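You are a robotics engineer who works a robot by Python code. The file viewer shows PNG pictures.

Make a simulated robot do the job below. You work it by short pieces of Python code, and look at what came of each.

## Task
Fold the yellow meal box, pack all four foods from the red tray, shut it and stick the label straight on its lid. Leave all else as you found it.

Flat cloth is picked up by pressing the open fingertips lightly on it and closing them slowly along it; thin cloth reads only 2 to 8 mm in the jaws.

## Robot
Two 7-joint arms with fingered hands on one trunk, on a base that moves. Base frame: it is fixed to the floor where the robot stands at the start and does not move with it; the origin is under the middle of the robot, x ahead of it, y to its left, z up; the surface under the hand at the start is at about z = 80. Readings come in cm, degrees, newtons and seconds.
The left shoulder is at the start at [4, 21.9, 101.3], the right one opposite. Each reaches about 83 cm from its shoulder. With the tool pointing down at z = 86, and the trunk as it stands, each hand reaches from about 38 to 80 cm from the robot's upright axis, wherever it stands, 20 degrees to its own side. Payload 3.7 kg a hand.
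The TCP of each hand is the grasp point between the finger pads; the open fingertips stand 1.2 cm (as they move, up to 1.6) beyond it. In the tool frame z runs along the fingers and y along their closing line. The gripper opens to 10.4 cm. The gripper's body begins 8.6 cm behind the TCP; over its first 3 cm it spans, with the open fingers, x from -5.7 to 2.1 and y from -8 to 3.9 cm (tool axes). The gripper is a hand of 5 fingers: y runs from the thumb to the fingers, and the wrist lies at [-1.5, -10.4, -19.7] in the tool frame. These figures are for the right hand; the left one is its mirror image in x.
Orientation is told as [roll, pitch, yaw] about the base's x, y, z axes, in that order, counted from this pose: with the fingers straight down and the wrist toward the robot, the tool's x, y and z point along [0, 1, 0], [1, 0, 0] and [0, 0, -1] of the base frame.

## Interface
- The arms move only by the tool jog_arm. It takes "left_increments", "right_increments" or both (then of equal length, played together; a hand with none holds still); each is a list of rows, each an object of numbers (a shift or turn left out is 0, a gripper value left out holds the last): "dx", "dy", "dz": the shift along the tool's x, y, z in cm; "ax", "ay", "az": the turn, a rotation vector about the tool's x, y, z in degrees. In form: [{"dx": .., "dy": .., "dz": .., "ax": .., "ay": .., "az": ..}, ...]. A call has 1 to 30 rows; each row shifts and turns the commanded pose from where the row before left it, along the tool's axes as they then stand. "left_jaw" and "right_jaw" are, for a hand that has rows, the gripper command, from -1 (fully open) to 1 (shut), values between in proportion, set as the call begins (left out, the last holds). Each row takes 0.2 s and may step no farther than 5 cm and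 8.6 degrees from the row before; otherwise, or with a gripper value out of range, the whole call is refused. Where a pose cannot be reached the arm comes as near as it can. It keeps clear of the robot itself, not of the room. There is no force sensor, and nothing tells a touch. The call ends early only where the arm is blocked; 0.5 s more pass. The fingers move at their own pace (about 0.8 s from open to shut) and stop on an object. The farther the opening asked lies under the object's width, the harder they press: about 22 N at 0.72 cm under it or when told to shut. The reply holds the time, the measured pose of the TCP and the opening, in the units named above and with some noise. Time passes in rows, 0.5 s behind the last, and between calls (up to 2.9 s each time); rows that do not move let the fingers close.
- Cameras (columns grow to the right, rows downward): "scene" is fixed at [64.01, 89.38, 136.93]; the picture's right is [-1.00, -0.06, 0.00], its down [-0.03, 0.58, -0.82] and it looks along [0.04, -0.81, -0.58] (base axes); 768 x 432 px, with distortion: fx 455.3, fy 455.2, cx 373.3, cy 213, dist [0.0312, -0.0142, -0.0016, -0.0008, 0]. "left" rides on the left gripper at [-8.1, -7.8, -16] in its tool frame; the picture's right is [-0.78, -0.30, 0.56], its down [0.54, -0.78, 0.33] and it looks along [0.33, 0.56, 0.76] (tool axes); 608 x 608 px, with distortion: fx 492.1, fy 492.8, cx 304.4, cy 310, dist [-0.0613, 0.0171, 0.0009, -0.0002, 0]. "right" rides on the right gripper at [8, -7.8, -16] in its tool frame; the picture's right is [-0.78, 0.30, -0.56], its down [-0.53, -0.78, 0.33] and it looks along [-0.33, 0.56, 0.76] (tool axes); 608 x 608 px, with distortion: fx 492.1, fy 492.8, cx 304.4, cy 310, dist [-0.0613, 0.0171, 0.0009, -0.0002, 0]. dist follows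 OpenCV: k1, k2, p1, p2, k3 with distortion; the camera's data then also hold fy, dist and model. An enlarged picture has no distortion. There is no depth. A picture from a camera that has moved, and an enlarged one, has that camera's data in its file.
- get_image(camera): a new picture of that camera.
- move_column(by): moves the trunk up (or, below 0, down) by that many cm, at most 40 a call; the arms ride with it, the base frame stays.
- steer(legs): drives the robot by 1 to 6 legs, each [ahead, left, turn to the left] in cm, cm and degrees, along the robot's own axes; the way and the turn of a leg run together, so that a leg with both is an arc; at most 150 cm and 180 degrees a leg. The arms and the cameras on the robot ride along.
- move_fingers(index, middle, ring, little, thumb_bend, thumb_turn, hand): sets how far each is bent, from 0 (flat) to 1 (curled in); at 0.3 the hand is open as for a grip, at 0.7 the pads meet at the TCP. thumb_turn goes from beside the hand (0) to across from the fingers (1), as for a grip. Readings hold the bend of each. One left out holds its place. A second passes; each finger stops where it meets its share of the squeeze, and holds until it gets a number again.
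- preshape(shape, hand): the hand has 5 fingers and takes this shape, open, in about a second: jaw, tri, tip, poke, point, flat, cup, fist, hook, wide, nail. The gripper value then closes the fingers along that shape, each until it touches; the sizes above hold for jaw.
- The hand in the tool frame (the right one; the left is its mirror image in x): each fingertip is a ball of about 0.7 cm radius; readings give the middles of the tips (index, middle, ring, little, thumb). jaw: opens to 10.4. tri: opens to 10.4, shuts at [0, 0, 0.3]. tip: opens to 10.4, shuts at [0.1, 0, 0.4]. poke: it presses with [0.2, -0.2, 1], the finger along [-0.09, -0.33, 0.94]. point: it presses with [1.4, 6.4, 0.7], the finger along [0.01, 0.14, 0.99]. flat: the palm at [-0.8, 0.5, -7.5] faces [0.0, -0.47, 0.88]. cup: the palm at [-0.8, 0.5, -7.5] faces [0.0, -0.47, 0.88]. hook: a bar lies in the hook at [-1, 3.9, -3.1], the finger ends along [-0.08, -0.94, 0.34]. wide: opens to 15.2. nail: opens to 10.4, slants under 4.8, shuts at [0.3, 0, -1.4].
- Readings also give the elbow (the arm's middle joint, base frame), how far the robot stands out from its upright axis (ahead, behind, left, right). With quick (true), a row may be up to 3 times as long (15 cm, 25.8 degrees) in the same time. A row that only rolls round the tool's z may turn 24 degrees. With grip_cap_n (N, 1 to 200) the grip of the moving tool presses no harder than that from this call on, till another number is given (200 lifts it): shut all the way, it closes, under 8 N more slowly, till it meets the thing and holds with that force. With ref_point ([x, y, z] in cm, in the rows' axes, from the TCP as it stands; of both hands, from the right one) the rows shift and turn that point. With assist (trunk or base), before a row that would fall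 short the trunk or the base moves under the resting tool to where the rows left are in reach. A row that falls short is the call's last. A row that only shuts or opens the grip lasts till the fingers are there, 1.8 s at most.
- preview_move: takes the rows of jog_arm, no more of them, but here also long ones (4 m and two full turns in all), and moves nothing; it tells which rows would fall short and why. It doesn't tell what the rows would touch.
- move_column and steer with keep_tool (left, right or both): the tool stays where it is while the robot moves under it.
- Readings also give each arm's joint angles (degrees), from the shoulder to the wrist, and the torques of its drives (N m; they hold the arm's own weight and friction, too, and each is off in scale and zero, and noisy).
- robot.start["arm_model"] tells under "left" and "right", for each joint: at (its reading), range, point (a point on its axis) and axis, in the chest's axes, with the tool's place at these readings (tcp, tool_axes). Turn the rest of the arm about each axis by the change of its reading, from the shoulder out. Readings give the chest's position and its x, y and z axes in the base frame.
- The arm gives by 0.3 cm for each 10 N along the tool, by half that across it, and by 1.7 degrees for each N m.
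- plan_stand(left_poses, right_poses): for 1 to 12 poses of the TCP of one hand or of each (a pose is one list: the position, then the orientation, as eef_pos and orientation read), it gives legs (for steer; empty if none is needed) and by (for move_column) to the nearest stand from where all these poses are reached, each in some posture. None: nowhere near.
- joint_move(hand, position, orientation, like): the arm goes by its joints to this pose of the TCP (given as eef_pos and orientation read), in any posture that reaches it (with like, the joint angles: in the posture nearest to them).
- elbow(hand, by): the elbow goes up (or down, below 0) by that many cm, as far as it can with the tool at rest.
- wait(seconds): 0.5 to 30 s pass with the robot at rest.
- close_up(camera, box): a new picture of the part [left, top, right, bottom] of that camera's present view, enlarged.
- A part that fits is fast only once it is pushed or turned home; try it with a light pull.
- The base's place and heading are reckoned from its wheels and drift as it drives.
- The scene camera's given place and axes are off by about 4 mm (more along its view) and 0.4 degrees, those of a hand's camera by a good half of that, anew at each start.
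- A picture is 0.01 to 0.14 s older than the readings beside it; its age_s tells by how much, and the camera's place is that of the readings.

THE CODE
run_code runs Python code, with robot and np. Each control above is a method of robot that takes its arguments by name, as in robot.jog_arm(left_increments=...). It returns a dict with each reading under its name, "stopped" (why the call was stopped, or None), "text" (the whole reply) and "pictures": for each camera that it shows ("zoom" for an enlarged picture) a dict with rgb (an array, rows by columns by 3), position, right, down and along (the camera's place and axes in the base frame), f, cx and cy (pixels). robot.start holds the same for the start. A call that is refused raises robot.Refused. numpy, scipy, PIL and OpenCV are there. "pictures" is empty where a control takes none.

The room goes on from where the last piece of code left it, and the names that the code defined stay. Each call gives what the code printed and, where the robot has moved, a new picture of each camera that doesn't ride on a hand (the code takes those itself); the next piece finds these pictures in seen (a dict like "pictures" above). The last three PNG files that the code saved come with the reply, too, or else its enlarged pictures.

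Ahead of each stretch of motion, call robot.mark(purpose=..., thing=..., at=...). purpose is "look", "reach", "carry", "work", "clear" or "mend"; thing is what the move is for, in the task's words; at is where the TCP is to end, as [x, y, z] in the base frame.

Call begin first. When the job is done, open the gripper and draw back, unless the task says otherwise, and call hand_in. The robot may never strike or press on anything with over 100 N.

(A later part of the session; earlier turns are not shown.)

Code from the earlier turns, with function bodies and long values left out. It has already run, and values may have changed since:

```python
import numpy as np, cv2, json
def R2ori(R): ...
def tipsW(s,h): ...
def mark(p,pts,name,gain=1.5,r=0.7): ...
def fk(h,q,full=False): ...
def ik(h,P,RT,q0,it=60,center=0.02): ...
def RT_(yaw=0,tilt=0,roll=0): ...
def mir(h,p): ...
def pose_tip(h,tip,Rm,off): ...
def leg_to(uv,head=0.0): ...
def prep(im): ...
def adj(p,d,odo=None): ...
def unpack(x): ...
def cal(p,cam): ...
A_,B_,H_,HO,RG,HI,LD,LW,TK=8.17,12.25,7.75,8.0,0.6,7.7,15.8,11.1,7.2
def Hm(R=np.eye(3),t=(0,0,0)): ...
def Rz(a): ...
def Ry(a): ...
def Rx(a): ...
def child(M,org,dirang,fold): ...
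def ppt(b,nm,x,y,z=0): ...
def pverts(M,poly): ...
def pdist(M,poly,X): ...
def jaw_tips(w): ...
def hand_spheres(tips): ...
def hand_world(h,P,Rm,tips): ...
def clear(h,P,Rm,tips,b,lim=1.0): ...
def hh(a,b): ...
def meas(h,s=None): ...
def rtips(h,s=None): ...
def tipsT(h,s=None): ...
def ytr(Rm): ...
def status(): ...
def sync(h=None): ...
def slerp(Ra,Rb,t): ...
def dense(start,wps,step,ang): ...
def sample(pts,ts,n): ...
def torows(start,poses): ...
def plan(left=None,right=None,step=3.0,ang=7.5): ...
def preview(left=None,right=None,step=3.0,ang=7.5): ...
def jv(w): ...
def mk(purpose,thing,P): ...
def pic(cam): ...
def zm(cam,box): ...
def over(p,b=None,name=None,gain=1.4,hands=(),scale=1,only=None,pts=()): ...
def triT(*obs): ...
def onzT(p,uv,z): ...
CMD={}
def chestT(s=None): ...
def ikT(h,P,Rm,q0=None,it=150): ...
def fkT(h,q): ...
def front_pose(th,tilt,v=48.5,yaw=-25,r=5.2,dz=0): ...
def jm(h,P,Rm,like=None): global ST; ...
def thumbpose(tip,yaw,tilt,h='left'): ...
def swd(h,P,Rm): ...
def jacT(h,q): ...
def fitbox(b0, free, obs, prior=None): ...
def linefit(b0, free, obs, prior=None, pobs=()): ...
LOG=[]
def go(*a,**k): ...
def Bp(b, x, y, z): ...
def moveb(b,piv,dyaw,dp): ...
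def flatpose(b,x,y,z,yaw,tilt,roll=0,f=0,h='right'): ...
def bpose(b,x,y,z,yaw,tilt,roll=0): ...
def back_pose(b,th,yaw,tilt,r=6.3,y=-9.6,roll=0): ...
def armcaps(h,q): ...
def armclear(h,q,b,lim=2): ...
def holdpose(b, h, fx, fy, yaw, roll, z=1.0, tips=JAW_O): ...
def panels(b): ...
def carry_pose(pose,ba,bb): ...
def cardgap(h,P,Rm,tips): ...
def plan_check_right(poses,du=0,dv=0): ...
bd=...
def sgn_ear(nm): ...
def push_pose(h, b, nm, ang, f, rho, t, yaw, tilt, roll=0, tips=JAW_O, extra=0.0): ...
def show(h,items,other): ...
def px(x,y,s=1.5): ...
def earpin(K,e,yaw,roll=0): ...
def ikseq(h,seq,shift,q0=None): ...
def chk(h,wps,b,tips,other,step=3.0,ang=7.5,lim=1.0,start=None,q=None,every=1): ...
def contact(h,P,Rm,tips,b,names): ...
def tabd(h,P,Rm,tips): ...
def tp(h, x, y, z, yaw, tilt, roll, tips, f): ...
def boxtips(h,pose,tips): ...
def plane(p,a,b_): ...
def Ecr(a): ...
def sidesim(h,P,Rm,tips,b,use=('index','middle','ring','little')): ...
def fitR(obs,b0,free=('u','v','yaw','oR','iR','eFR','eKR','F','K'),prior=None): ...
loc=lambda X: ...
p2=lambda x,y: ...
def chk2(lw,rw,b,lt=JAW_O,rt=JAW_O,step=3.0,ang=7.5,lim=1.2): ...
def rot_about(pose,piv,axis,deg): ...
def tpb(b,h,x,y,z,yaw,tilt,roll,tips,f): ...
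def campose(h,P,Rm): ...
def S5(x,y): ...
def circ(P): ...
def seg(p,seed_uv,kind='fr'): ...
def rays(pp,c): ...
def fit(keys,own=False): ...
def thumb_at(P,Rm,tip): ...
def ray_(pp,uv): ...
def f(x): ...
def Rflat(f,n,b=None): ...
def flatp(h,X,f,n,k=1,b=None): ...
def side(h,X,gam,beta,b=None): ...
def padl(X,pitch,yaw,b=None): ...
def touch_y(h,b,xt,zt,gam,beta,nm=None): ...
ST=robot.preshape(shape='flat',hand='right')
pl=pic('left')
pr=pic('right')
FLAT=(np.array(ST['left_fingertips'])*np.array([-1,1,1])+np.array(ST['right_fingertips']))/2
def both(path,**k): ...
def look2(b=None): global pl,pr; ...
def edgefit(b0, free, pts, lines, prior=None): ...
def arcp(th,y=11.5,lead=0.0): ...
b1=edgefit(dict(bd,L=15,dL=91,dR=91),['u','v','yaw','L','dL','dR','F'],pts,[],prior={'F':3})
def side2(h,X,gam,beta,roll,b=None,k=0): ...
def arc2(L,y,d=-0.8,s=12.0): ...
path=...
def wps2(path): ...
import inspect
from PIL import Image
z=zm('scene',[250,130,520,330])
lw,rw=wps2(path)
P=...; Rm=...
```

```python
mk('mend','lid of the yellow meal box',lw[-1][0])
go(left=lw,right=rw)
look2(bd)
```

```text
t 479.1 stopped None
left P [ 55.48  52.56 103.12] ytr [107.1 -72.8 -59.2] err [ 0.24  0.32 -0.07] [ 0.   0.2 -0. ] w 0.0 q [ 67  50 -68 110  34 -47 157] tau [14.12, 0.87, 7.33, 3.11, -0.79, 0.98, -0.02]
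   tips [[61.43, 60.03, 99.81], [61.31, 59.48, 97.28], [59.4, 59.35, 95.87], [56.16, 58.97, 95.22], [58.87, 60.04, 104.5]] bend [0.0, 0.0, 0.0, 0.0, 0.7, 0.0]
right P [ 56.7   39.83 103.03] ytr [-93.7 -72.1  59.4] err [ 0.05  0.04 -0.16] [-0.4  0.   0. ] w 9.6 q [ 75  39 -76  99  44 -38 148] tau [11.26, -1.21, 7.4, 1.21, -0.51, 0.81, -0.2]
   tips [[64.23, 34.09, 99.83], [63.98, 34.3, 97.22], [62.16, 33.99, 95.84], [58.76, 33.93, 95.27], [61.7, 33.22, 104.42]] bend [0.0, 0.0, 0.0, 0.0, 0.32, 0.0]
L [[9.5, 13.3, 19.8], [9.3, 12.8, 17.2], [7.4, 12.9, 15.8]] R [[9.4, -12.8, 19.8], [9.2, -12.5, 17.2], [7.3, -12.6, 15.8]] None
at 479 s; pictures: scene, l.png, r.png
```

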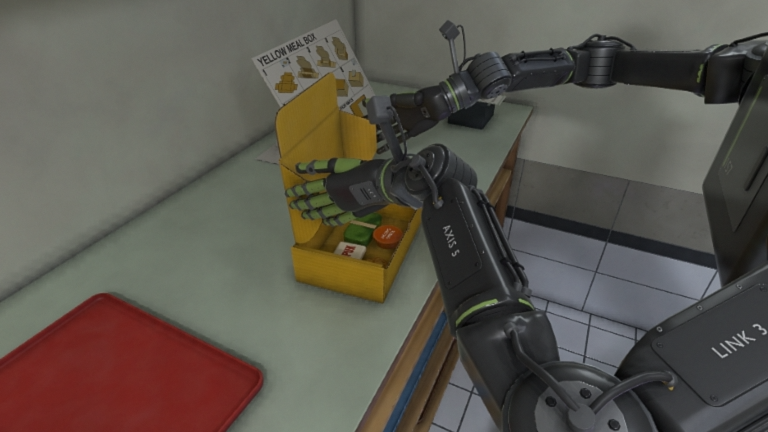

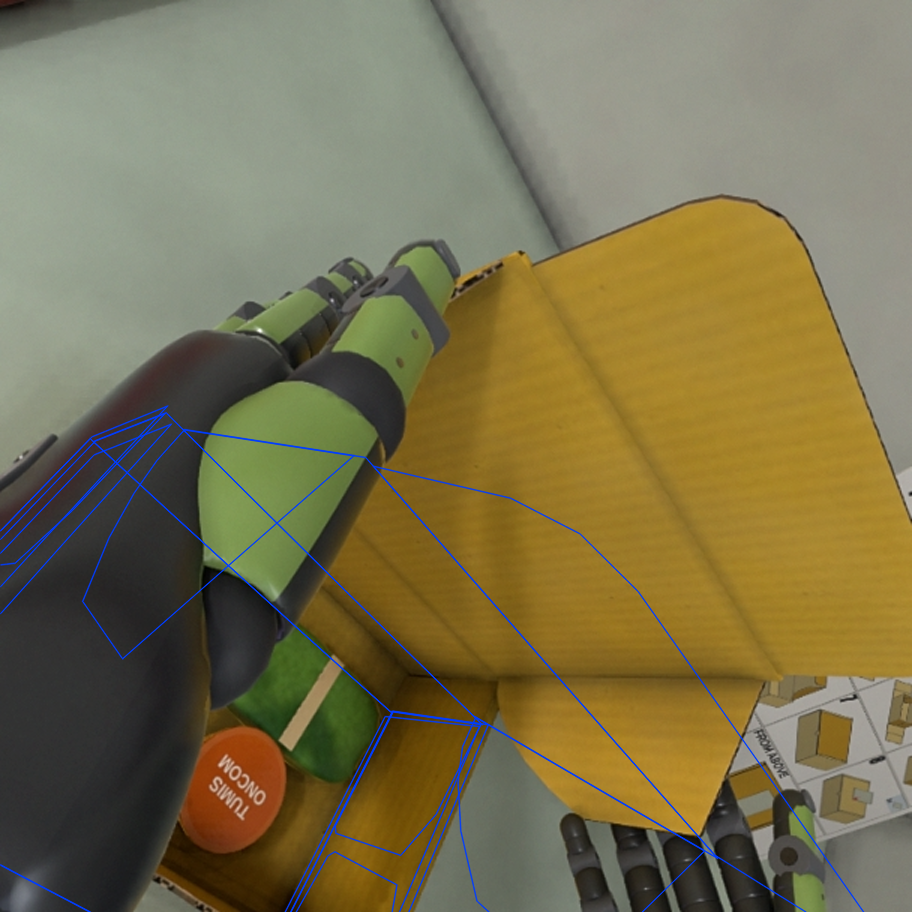

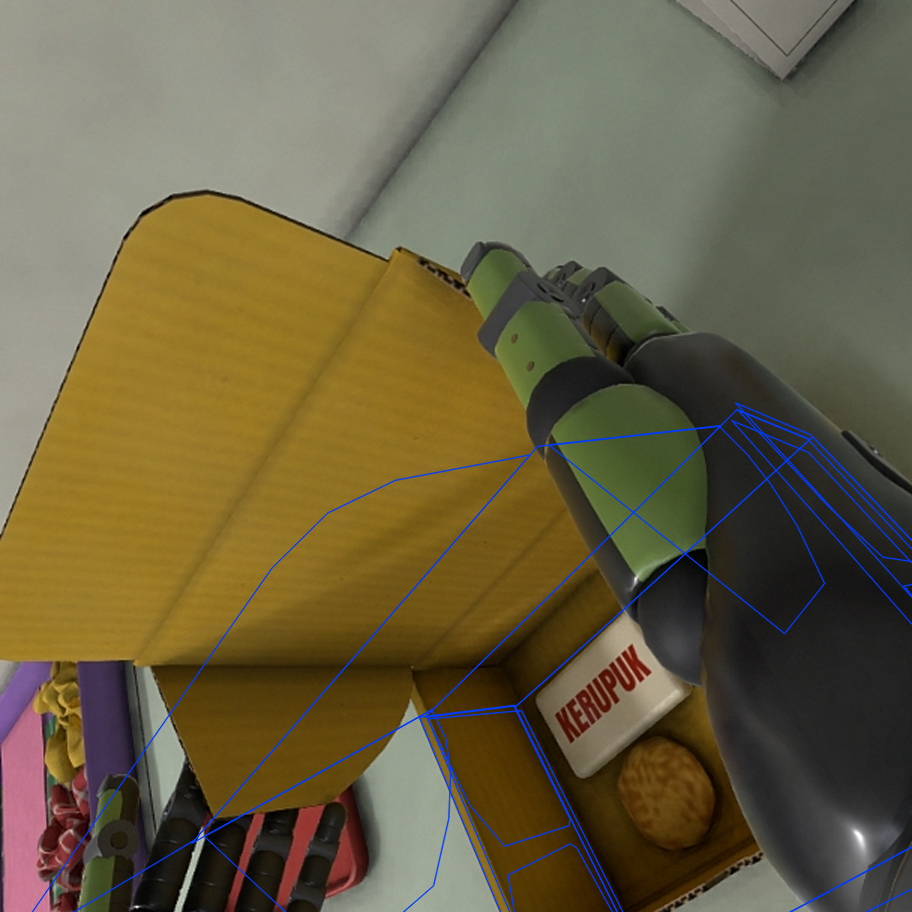

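```python
print(loc(ppt(bd,'L',LD,11.1)), loc(ppt(bd,'K',H_,12.05)), loc(ppt(bd,'dL',7,-12.8)), loc(ppt(bd,'dR',7,12.8)))
over(pl,bd,'/tmp/l0.png',scale=1.5,only=[]) if False else None
Image.fromarray(pl['rgb']).resize((1216,1216),Image.LANCZOS).save('/tmp/l2.png')
Image.fromarray(pr['rgb']).resize((1216,1216),Image.LANCZOS).save('/tmp/r2.png')
z=zm('scene',[240,60,440,310]); Image.fromarray(z['rgb']).save('/tmp/z.png'); print(z['rgb'].shape)
```

```text
[ 3.61 11.1  22.98] [ 8.17 12.05  7.85] [-2.23 11.02 18.08] [ -2.22 -11.43  18.09]
(435, 768, 3)
at 479 s; pictures: l2.png, r2.png, z.png
```

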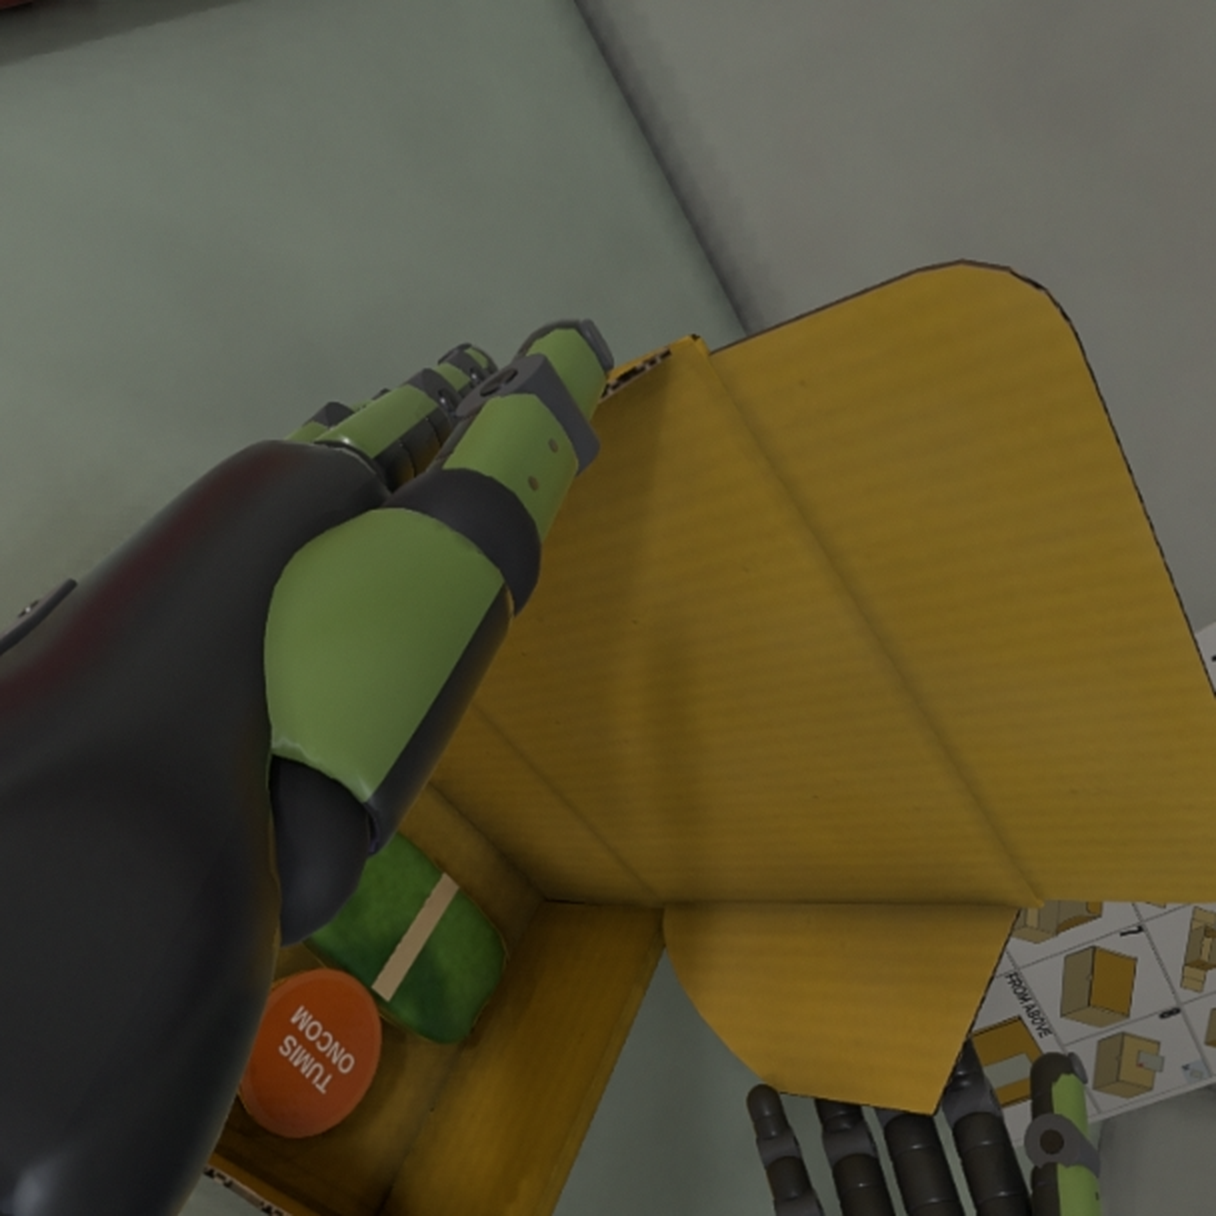

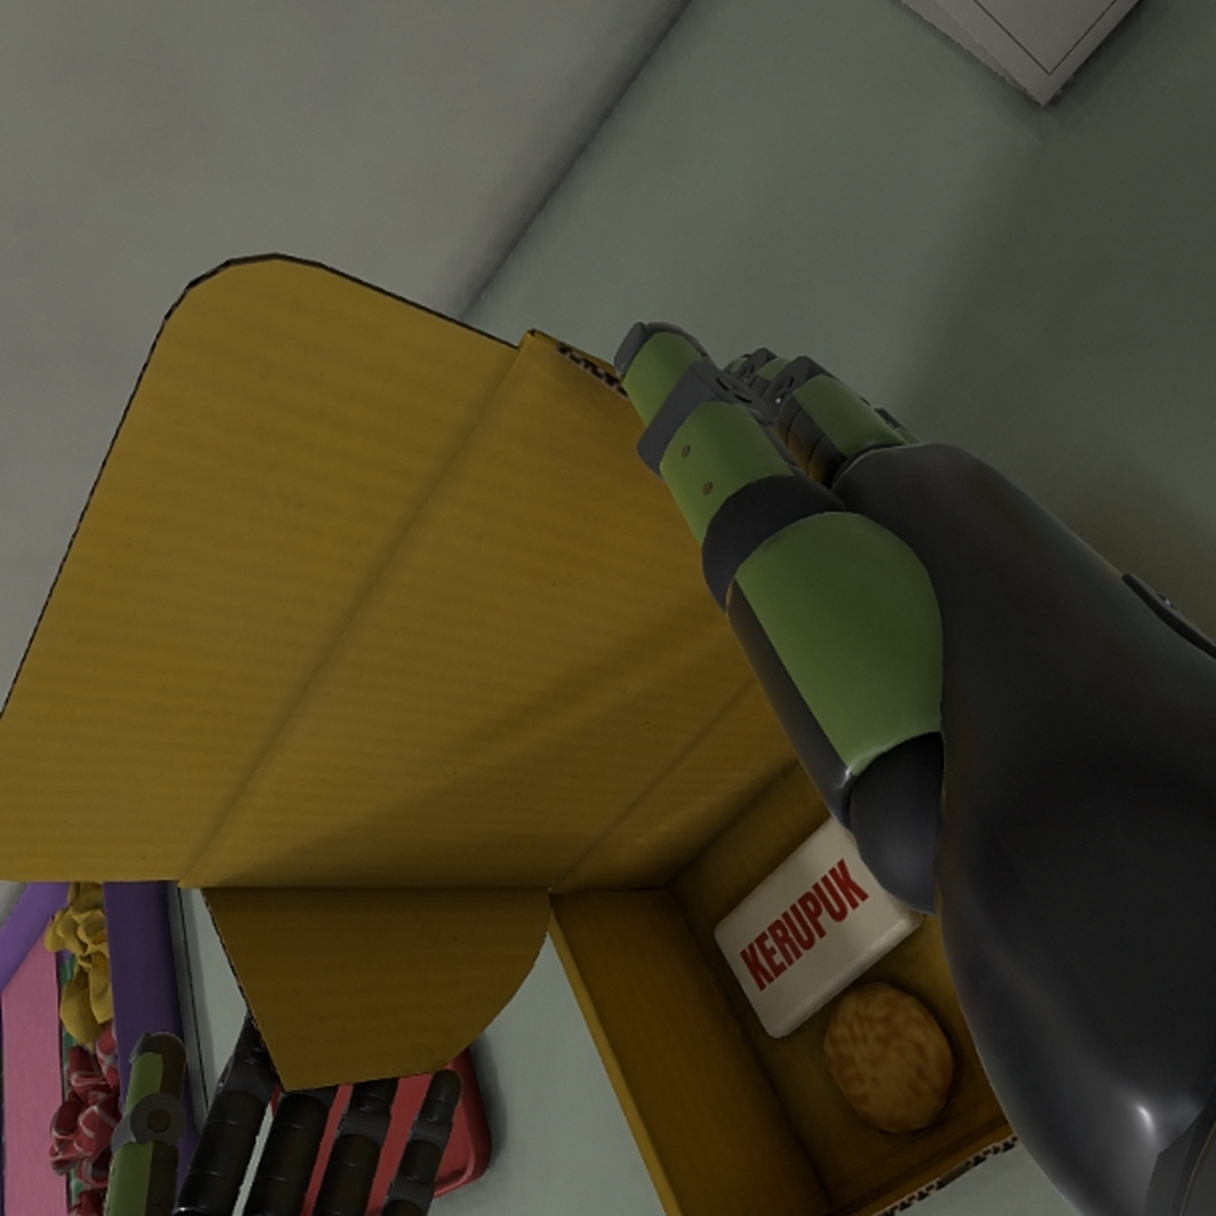

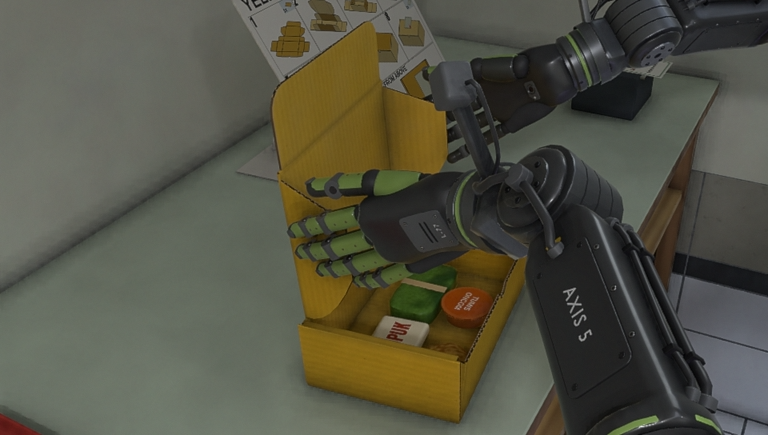

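```python
obs=[(pl,'L',LD,11.1,px(694,338,2)),(pl,'L',LD,-11.1,px(1042,906,2)),(pl,'K',H_,-12.05,px(664,910,2)),(pl,'dR',7,12.8,px(935,1113,2)),
     (pr,'L',LD,-11.1,px(530,332,2)),(pr,'L',LD,11.1,px(181,886,2)),(pr,'K',H_,12.05,px(549,892,2)),(pr,'dL',7,-12.8,px(286,1089,2)),
     (z,'K',H_,12.05,(299,324)),(z,'F',H_,-12.05,(461,362)),(z,'oL',0,8.3,(459,422))]
b1=fitbox(dict(bd,L=0),['u','v','yaw','L','dL','dR','K'],obs)
over(pl,b1,'/tmp/l.png',scale=1.5); over(pr,b1,'/tmp/r.png',scale=1.5); over(z,b1,'/tmp/z.png',scale=1.5)
```

```text
{'u': 56.48, 'v': 46.17, 'yaw': 5.69, 'L': -3.94, 'dL': 77.26, 'dR': 69.18, 'K': 90.95} res cm [0.18 0.53 0.15 0.15 0.18 0.32 0.37 0.04 0.24 0.21 0.2 ]
at 479 s; pictures: l.png, r.png, z.png
```

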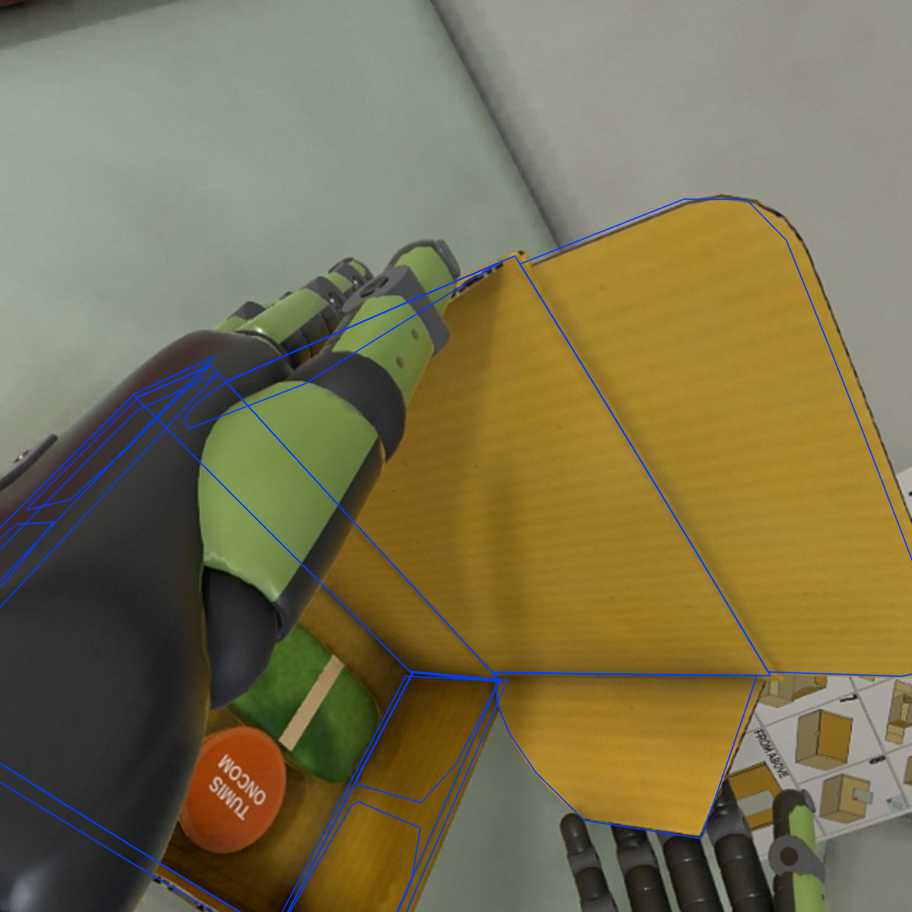

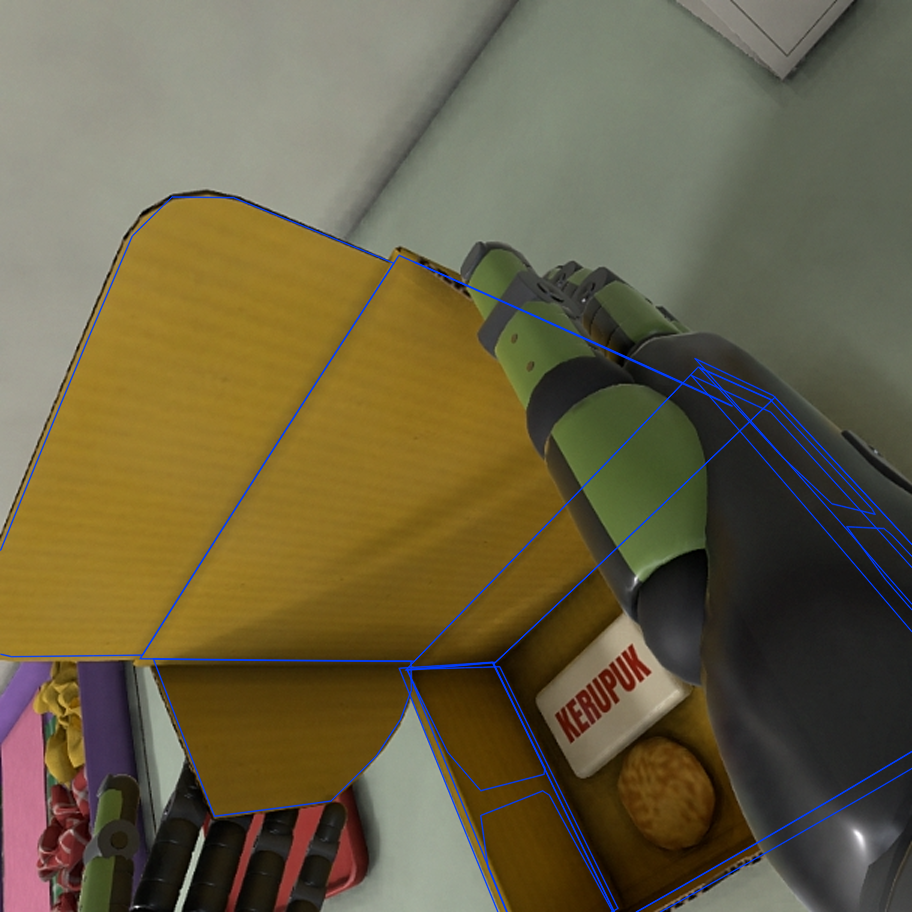

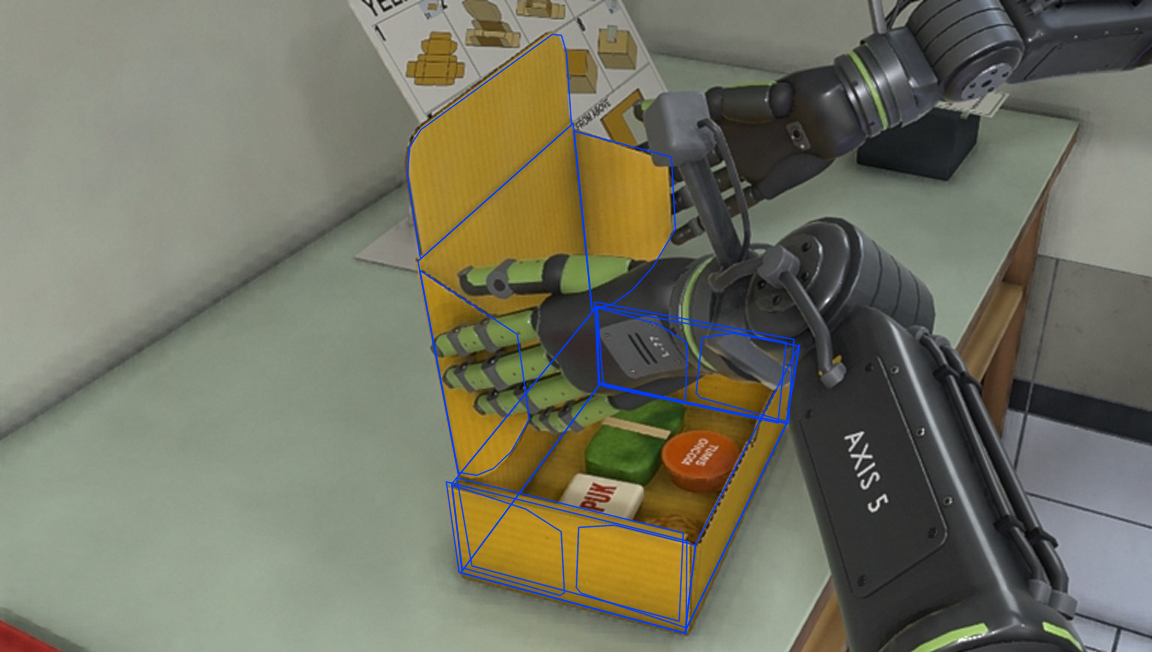

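```python
bd=dict(b1,K=90)
for h in ('left','right'): print(h,[loc(t).round(1).tolist() for t in tipsT(h)])
path=[((7.0,15.3,19.85),30,2,6.5,1.8),((8.3,16.9,19.85),30,2,6.5,1.8),((10.6,16.7,19.85),30,2,6.5,1.8),((11.3,15.0,19.85),30,2,6.5,1.6),((11.3,12.4,19.85),30,2,6.5,1.2)]
lw,rw=wps2(path)
chk2(lw,rw,bd,FLAT,FLAT)
r=preview(left=lw,right=rw)
```

```text
left [[6.3, 13.3, 19.8], [6.1, 12.8, 17.2], [4.2, 12.8, 15.8], [1.0, 12.8, 15.2], [3.8, 13.6, 24.4]]
right [[6.5, -12.8, 19.8], [6.3, -12.6, 17.2], [4.4, -12.7, 15.8], [1.0, -12.4, 15.2], [3.9, -13.4, 24.4]]
0 [-0.1  7.8 23.1] 38.7 0.0 {'dL': ('little_tip', 0.4)} | [-0.  -8.  23.1] 0.0 {'dR': ('little_tip', -0.1)} 25.8
1 [ 0.4  9.4 23.1] 39.3 0.0 {} | [ 0.5 -9.5 23.1] 0.0 {'dR': ('little_tip', 1.0)} 29.0
2 [ 1.5 10.7 23.1] 40.4 0.0 {} | [  1.6 -10.8  23.1] 0.0 {} 31.6
3 [ 3.1 10.7 23.1] 42.0 0.0 {} | [  3.2 -10.7  23.1] 0.0 {} 31.5
4 [ 4.2 10.  23.1] 43.1 0.0 {} | [ 4.2 -9.9 23.1] 0.0 {} 29.9
5 [ 4.6  8.6 23.1] 43.5 0.0 {} | [ 4.6 -8.6 23.1] 0.0 {} 27.3
6 [ 4.6  7.5 23.1] 43.5 0.0 {'dL': ('little_tip', 0.8)} | [ 4.6 -7.5 23.1] 0.0 {'dR': ('little_tip', 0.4)} 25.0
7 [ 4.6  6.4 23.1] 43.6 0.0 {'L': ('ring_tip', 0.7), 'dL': ('little_tip', -0.3)} | [ 4.6 -6.4 23.1] 0.0 {'L': ('ring_tip', 0.7), 'dR': ('little_tip', -0.7)} 22.8
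rows 8 every row is in reach
left fingertips at the last pose, as now bent (base frame): [[85.0, 29.3, 99.9], [84.7, 28.9, 97.4], [82.8, 29.6, 95.9], [79.6, 30.5, 95.3], [82.6, 30.4, 104.6]]
right fingertips at the last pose, as now bent (base frame): [[77.0, 4.4, 99.7], [76.9, 4.8, 97.2], [75.1, 5.2, 95.8], [72.0, 6.6, 95.1], [74.4, 4.7, 104.4]]
at 479 s; pictures: scene
```

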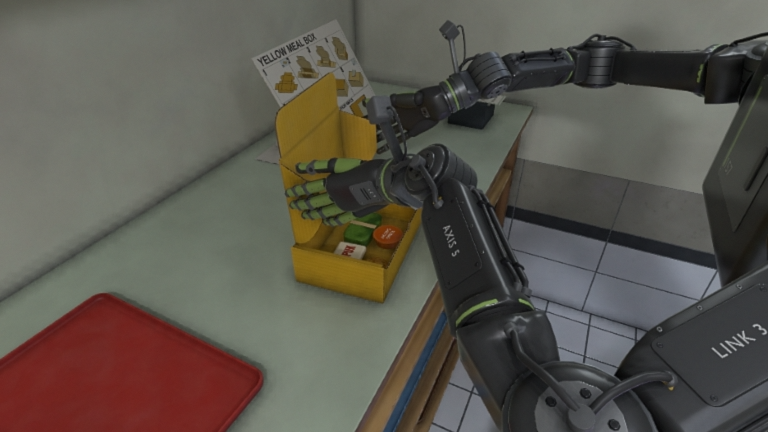

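```python
mk('mend','lid of the yellow meal box',lw[-1][0])
go(left=lw,right=rw)
look2(bd)
z=zm('scene',[240,60,440,310]); over(z,bd,'/tmp/z.png',scale=1.5)
```

```text
t 481.3 stopped None
left P [ 60.6   53.19 103.26] ytr [106.5 -72.7 -59.1] err [0.17 0.23 0.07] [0.  0.3 0.2] w 0.0 q [ 71  45 -69  97  42 -41 149] tau [14.52, 1.23, 7.8, 3.02, -0.7, 1.14, -0.05]
   tips [[66.61, 60.61, 99.93], [66.48, 60.06, 97.41], [64.55, 59.87, 95.97], [61.42, 59.23, 95.4], [64.05, 60.64, 104.64]] bend [0.0, 0.0, 0.0, 0.0, 0.7, 0.0]
right P [ 61.7   40.38 103.06] ytr [-94.7 -72.3  59.4] err [ 0.01  0.09 -0.13] [-0.4 -0.  -0.2] w 9.6 q [ 79  33 -79  86  51 -33 141] tau [12.3, -0.56, 7.47, 1.04, -0.43, 0.89, -0.21]
   tips [[69.14, 34.52, 99.85], [68.9, 34.75, 97.24], [67.1, 34.39, 95.91], [63.64, 34.45, 95.22], [66.6, 33.69, 104.45]] bend [0.0, 0.0, 0.0, 0.0, 0.32, 0.0]
L [[11.5, 13.4, 19.9], [11.3, 12.8, 17.4], [9.4, 12.8, 15.9]] R [[11.4, -12.8, 19.8], [11.2, -12.6, 17.2], [9.4, -12.8, 15.9]] None
at 481 s; pictures: scene, l.png, r.png, z.png
```

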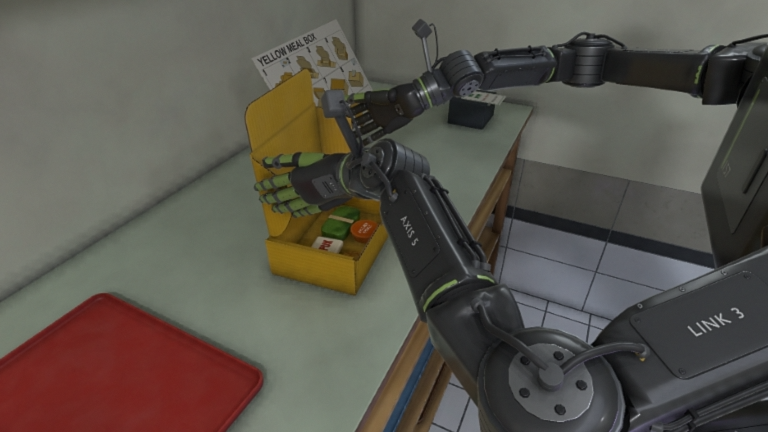

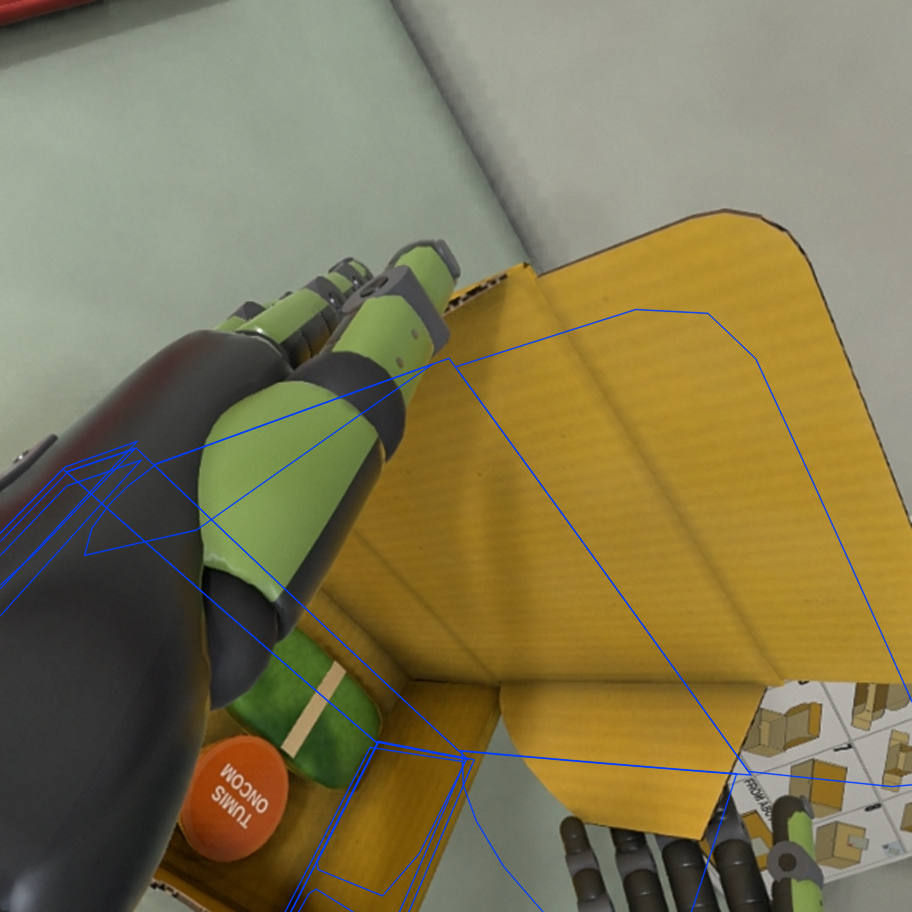

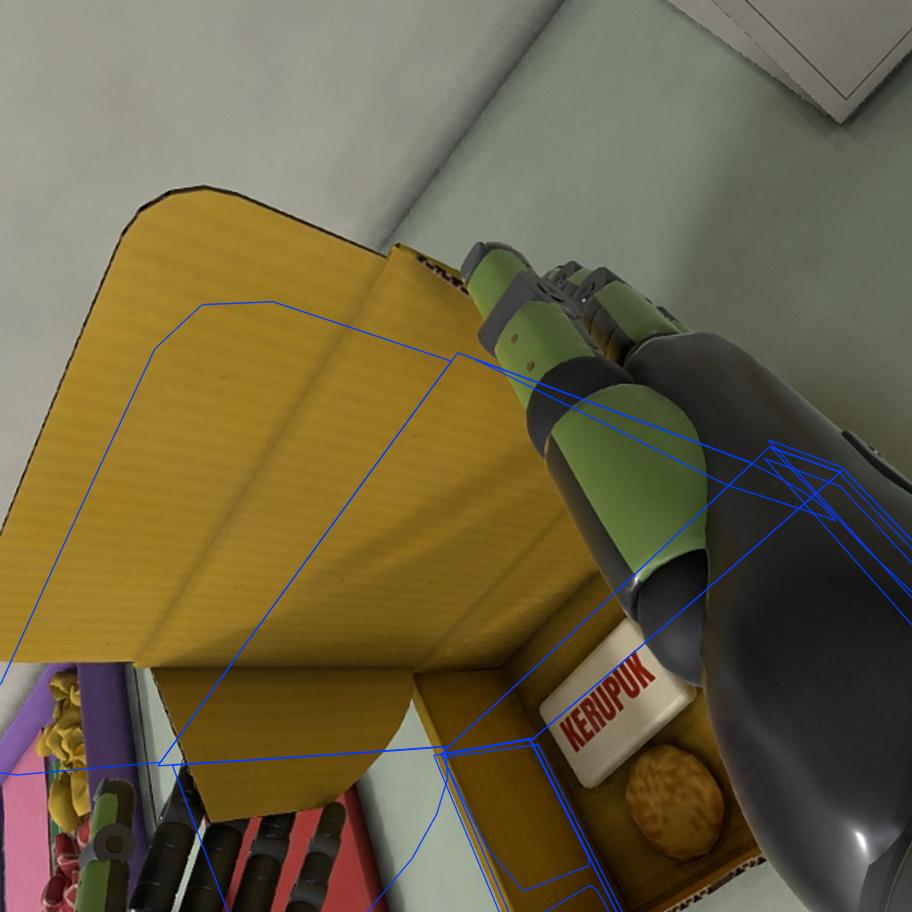

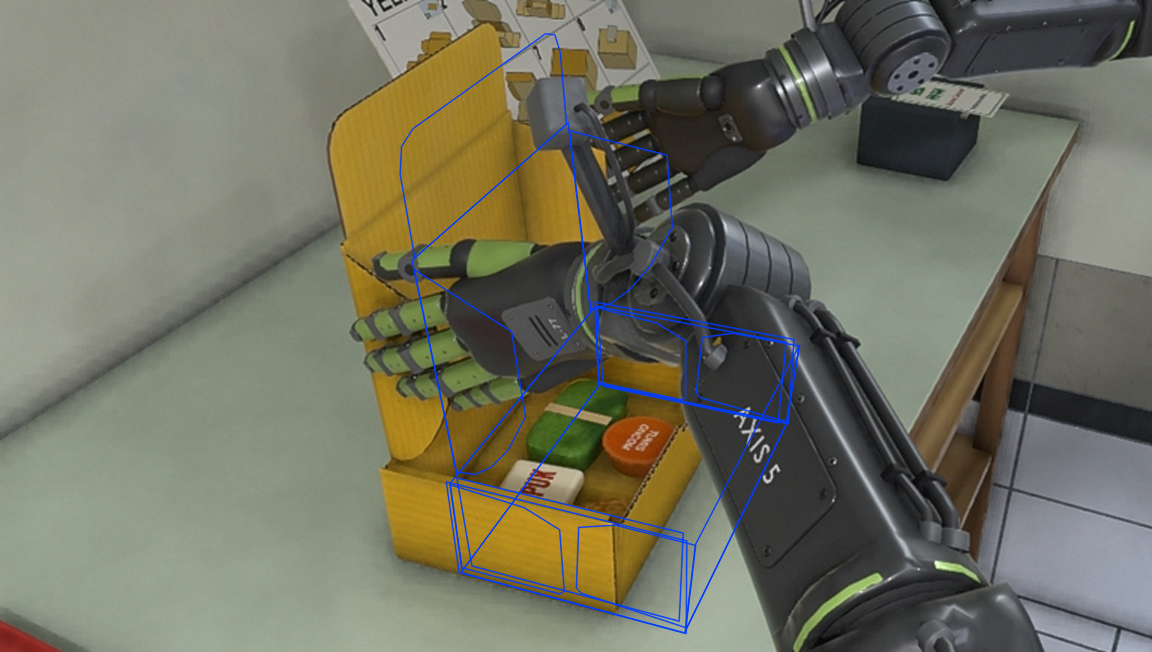

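```python
obs=[(pl,'L',LD,11.1,px(527,265)),(pl,'L',LD,-11.1,px(783,685)),(pl,'K',H_,-12.05,px(501,687)),(pl,'dR',7,12.8,px(702,838)),
     (pr,'L',LD,-11.1,px(396,245)),(pr,'L',LD,11.1,px(135,666)),(pr,'K',H_,12.05,px(413,673)),(pr,'dL',7,-12.8,px(211,821)),
     (z,'K',H_,12.05,px(381,468)),(z,'F',H_,-12.05,px(616,522)),(z,'oL',0,8.3,px(615,609))]
b1=fitbox(dict(bd,u=61),['u','v','yaw','L','dL','dR'],obs)
bd=b1
def ds(X,L):
    t=np.radians(L); dx,dz=X[0]-8.17,X[2]-7.85
    return np.array([-dx*np.cos(t)-dz*np.sin(t),-dx*np.sin(t)+dz*np.cos(t),X[1]])
for h in ('left','right'): print(h,[ds(loc(t),bd['L']).round(1).tolist() for t in tipsT(h)])
print(panels(bd)['dR'][1])
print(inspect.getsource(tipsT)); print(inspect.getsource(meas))
print(LOG[-1].keys())
over(pl,b1,'/tmp/l.png',scale=1.5); over(pr,b1,'/tmp/r.png',scale=1.5)
```

```text
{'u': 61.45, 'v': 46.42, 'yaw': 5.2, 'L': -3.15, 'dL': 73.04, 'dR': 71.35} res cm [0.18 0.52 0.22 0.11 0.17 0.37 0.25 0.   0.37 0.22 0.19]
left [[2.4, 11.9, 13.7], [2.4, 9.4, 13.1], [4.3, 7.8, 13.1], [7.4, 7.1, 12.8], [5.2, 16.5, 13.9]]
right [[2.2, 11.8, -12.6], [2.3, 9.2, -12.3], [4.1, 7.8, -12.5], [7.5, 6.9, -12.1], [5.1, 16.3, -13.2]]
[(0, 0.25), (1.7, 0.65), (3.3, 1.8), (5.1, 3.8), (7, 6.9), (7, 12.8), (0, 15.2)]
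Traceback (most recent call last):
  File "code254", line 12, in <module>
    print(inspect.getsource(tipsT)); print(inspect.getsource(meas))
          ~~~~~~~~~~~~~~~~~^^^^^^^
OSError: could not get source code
at 481 s; pictures: none, as the robot has not moved
```

```python
print([k for k in ST if k not in ('pictures','text')])
print(ST['left'].keys() if isinstance(ST.get('left'),dict) else '')
def tips_tool(h):
    P,Rm=meas(h)[:2]
    return np.array([mir(h,Rm.T@(t-P)) for t in tipsT(h)])
_ST=ST
for i in range(-6,0):
    ST=LOG[i]
    try:
        print(i,ST['time'] if 'time' in ST else '')
        for h in ('left','right'): print('  ',h,(tips_tool(h)-FLAT).round(2).tolist())
    except Exception as e: print(e)
ST=_ST
print(ST['text'][:2500])
```

```text
['stopped', 'clock', 'left_eef_pos', 'left_orientation', 'left_gripper_width', 'left_shape', 'left_bend', 'left_fingertips', 'left_joint angles', 'left_joint torques', 'left_elbow', 'right_eef_pos', 'right_orientation', 'right_gripper_width', 'right_shape', 'right_bend', 'right_fingertips', 'right_joint angles', 'right_joint torques', 'right_elbow', "left joints allow a turn about the tool's z of", "right joints allow a turn about the tool's z of", 'trunk travel left (down, up)', 'robot x, y, heading', 'stands out', 'chest position', 'chest axes']

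-6 
   left [[-0.03, 0.04, -0.12], [-0.03, 0.02, -0.03], [0.16, 0.33, -0.37], [-0.01, -0.27, 0.22], [0.0, -0.05, 0.03]]
   right [[-0.03, -0.01, -0.1], [0.07, 0.07, -0.02], [0.12, 0.26, -0.33], [-0.08, 0.15, -0.13], [-0.01, 0.04, -0.02]]
-5 
   left [[-0.03, 0.03, -0.12], [-0.03, 0.02, -0.03], [0.01, -0.14, 0.05], [-0.05, -0.03, 0.21], [0.0, -0.04, 0.03]]
   right [[-0.03, -0.01, -0.1], [0.09, 0.02, -0.0], [0.04, -0.21, 0.19], [-0.09, 0.16, -0.13], [-0.01, 0.05, -0.03]]
-4 
   left [[0.11, 0.23, -0.39], [-0.03, 0.02, -0.04], [0.02, -0.14, 0.05], [-0.13, -0.25, 0.07], [0.01, -0.04, 0.02]]
   right [[0.07, 0.35, -0.65], [-0.06, 0.12, -0.14], [0.05, -0.07, 0.05], [-0.09, 0.16, -0.13], [-0.01, 0.05, -0.03]]
-3 
   left [[0.11, 0.23, -0.39], [-0.01, -0.01, 0.16], [-0.01, -0.04, -0.04], [0.05, -0.09, 0.15], [0.0, -0.04, 0.03]]
   right [[0.02, 0.21, -0.55], [-0.08, 0.05, 0.03], [-0.07, 0.07, -0.12], [-0.08, 0.15, -0.13], [-0.0, 0.04, -0.03]]
-2 
   left [[0.1, 0.36, -0.62], [-0.08, -0.01, 0.04], [0.04, 0.11, -0.19], [-0.07, 0.22, -0.36], [0.01, -0.05, 0.03]]
   right [[0.17, 0.3, -0.38], [-0.08, 0.05, 0.02], [0.1, 0.21, -0.19], [-0.01, 0.03, -0.16], [-0.01, 0.04, -0.02]]
-1 
   left [[0.1, 0.37, -0.62], [-0.08, -0.01, 0.04], [-0.01, 0.07, -0.13], [-0.03, 0.08, -0.01], [0.01, -0.04, 0.02]]
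   right [[0.16, 0.3, -0.38], [-0.08, 0.05, 0.03], [0.15, 0.24, -0.27], [-0.1, 0.06, -0.17], [-0.01, 0.04, -0.02]]
clock: 481.3
left_eef_pos: [76.65, 25.02, 103.26]
left_orientation: [-79.9, 29.4, 13.2]
left_gripper_width: 0.0
left_shape: flat
left_bend: [0.0, 0.0, 0.0, 0.0, 0.7, 0.0]
left_fingertips: [[-1.19, 9.68, -2.65], [1.12, 10.55, -1.87], [3.33, 9.8, -2.48], [5.45, 7.56, -3.47], [-3.97, 5.6, -4.71]]
left_joint angles: [71.3, 45.1, -69.4, 96.9, 42.0, -41.0, 148.7]
left_joint torques: [14.52, 1.23, 7.8, 3.02, -0.7, 1.14, -0.05]
left_elbow: [52.99, 69.12, 106.35]
right_eef_pos: [72.62, 12.81, 103.06]
right_orientation: [79.8, 29.0, -48.3]
right_gripper_width: 9.6
right_shape: flat
right_bend: [0.0, 0.0, 0.0, 0.0, 0.32, 0.0]
right_fingertips: [[1.26, 9.62, -2.41], [-1.12, 10.61, -1.88], [-3.16, 9.97, -2.62], [-5.52, 7.54, -3.63], [3.96, 5.69, -4.76]]
right_joint angles: [78.7, 32.7, -79.1, 85.6, 50.8, -32.9, 141.3]
right_joint torques: [12.3, -0.56, 7.47, 1.04, -0.43, 0.89, -0.21]
right_elbow: [25.6, -6.34, 108.12]
left joints allow a turn about the tool's z of: [160.0, -130.0]
right joints allow a turn about the tool's z of: [90.0, -120.0]
trunk travel left (down, up): [-37.3, 9.9]
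robot x, y, heading: [11.67, 40.21, -22.9]
stands out: [75.6, 36.1, 50.6, 44.6]
chest position: [11.81, 40.2, 113.27]
chest axes: [[0.9203, -0.3913, -0.0031], [0.3913, 0.9203, -0.0004], [0.003, -0.0008, 1.0]]
at 481 s; pictures: none, as the robot has not moved
```

```python
def cmd_tip(h,k=0):
    P,Rm=CMD[h][:2]; return loc(P+Rm@mir(h,FLAT[k]))
print(cmd_tip('left'),cmd_tip('right'))
L0=bd['L']
sq=[(arc2(L0,11.5,2.35,11.85),30,9,2,1.0),(arc2(L0,10.1,2.35,11.85),30,14,0,0.9)]
sw=[(arc2(L,10.1,2.45,11.85),30-max(L,0)*4/45,14,0,1.3) for L in (8,20,32,44)]
lw,rw=wps2(sq+sw)
for (P,Rm,s),L in zip(lw,[L0,L0,8,20,32,44]):
    print(round(L),[(*ds(loc(P+Rm@mir('left',t)),L).round(1).tolist(),round(loc(P+Rm@mir('left',t))[2],1)) for t in FLAT])
print(clear('left',*lw[-1][:2],FLAT,dict(bd,L=44,dL=100,dR=100),1.5))
r=preview(left=lw,right=rw)
```

```text
[ 6.23 12.69 19.85] [  6.43 -12.11  19.85]
-3 [(2.4, 11.8, 11.5, np.float64(19.8)), (2.2, 9.4, 11.9, np.float64(17.4)), (4.1, 7.8, 12.1, np.float64(15.9)), (7.2, 7.1, 12.5, np.float64(15.3)), (4.9, 16.4, 12.6, np.float64(24.5))]
-3 [(2.4, 11.8, 10.1, np.float64(19.8)), (2.2, 9.4, 10.6, np.float64(17.4)), (4.0, 7.8, 11.1, np.float64(15.9)), (7.1, 7.1, 11.8, np.float64(15.3)), (4.9, 16.5, 11.3, np.float64(24.6))]
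8 [(2.5, 11.8, 10.1, np.float64(19.2)), (2.7, 9.4, 10.6, np.float64(16.8)), (4.8, 8.2, 11.0, np.float64(15.3)), (8.0, 8.0, 11.7, np.float64(14.7)), (4.1, 16.8, 11.4, np.float64(24.0))]
20 [(2.5, 11.9, 10.1, np.float64(18.2)), (3.2, 9.5, 10.6, np.float64(15.7)), (5.4, 8.7, 11.0, np.float64(14.2)), (8.6, 9.1, 11.7, np.float64(13.5)), (3.1, 17.0, 11.4, np.float64(22.8))]
32 [(2.5, 11.9, 10.1, np.float64(16.6)), (3.6, 9.7, 10.6, np.float64(14.2)), (6.0, 9.3, 11.0, np.float64(12.6)), (9.0, 10.3, 11.7, np.float64(11.8)), (2.1, 17.1, 11.4, np.float64(21.2))]
44 [(2.4, 11.8, 10.1, np.float64(14.7)), (4.0, 10.0, 10.5, np.float64(12.2)), (6.4, 10.0, 11.0, np.float64(10.6)), (9.2, 11.6, 11.7, np.float64(9.8)), (1.1, 16.9, 11.4, np.float64(19.2))]
{'eFL': ('little_tip', 1.3), 'L': ('thumb_tip', 0.7), 'T': ('thumb_tip', 0.4), 'dL': ('index_m', -0.7), 'oL': ('little_tip', 1.0), 'iL': ('little_tip', 0.9)}
rows 11 every row is in reach
left fingertips at the last pose, as now bent (base frame): [[76.7, 29.2, 94.8], [76.6, 29.1, 92.3], [75.1, 30.2, 90.7], [72.2, 31.7, 89.8], [74.2, 30.7, 99.4]]
right fingertips at the last pose, as now bent (base frame): [[69.9, 8.9, 94.6], [69.9, 8.9, 92.0], [68.2, 8.7, 90.5], [64.9, 9.2, 89.6], [67.1, 9.0, 99.1]]
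at 481 s; pictures: scene
```

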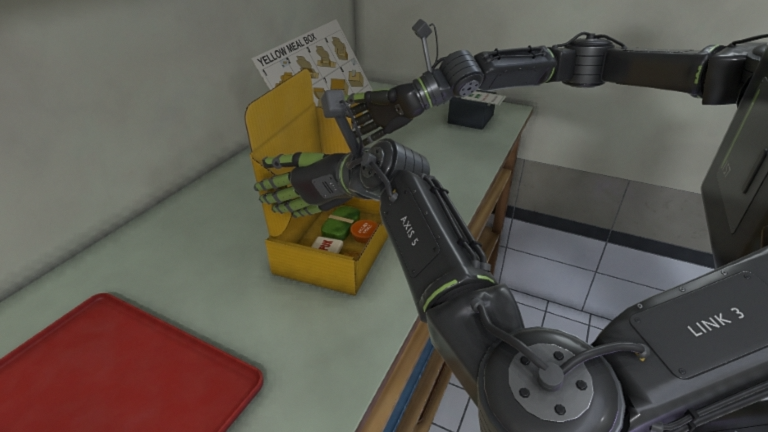

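```python
lw,rw=wps2(sq)
mk('work','dust flaps of the yellow meal box',lw[-1][0])
go(left=lw,right=rw)
look2(dict(bd,dL=98,dR=98))
for h in ('left','right'): print(h,(tips_tool(h)-FLAT).round(2).tolist())
```

```text
t 482.5 stopped None
left P [ 59.54  52.61 102.62] ytr [ 81.9 -61.4 -60.1] err [0.26 0.6  0.08] [ 0.2 -0.1  1.1] w 0.0 q [ 78  47 -78  90  71 -31 115] tau [15.18, -2.34, 7.77, 3.9, 0.0, 1.66, -0.14]
   tips [[67.36, 58.59, 99.97], [67.25, 58.68, 97.45], [65.15, 58.5, 96.07], [62.03, 59.21, 95.49], [64.75, 58.75, 104.73]] bend [0.0, 0.0, 0.01, 0.0, 0.7, 0.0]
right P [ 60.51  40.3  102.38] ytr [-70.7 -60.8  59.7] err [ 0.19 -0.24 -0.16] [-0.6  0.1 -0.8] w 0.03 q [ 83  33 -84  79  86 -28 101] tau [13.67, -2.99, 7.27, 2.19, -0.04, 1.15, -0.42]
   tips [[69.38, 35.7, 99.68], [69.15, 35.69, 97.27], [67.06, 35.72, 96.02], [64.1, 34.63, 95.27], [66.84, 35.17, 104.47]] bend [0.0, 0.0, 0.02, 0.02, 0.32, 0.0]
L [[7.0, 11.6, 19.9], [6.9, 11.7, 17.4], [4.8, 11.7, 16.0]] R [[6.9, -11.4, 19.6], [6.7, -11.4, 17.2], [4.6, -11.2, 16.0]] None
left [[0.06, 0.45, -0.65], [-0.06, 0.26, -0.3], [-0.01, -0.1, 0.06], [0.01, 0.09, -0.25], [0.0, -0.05, 0.03]]
right [[0.02, 0.58, -0.77], [-0.03, 0.2, -0.34], [0.17, -0.25, 0.22], [0.04, -0.03, 0.14], [-0.01, 0.05, -0.03]]
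at 483 s; pictures: scene, l.png, r.png
```

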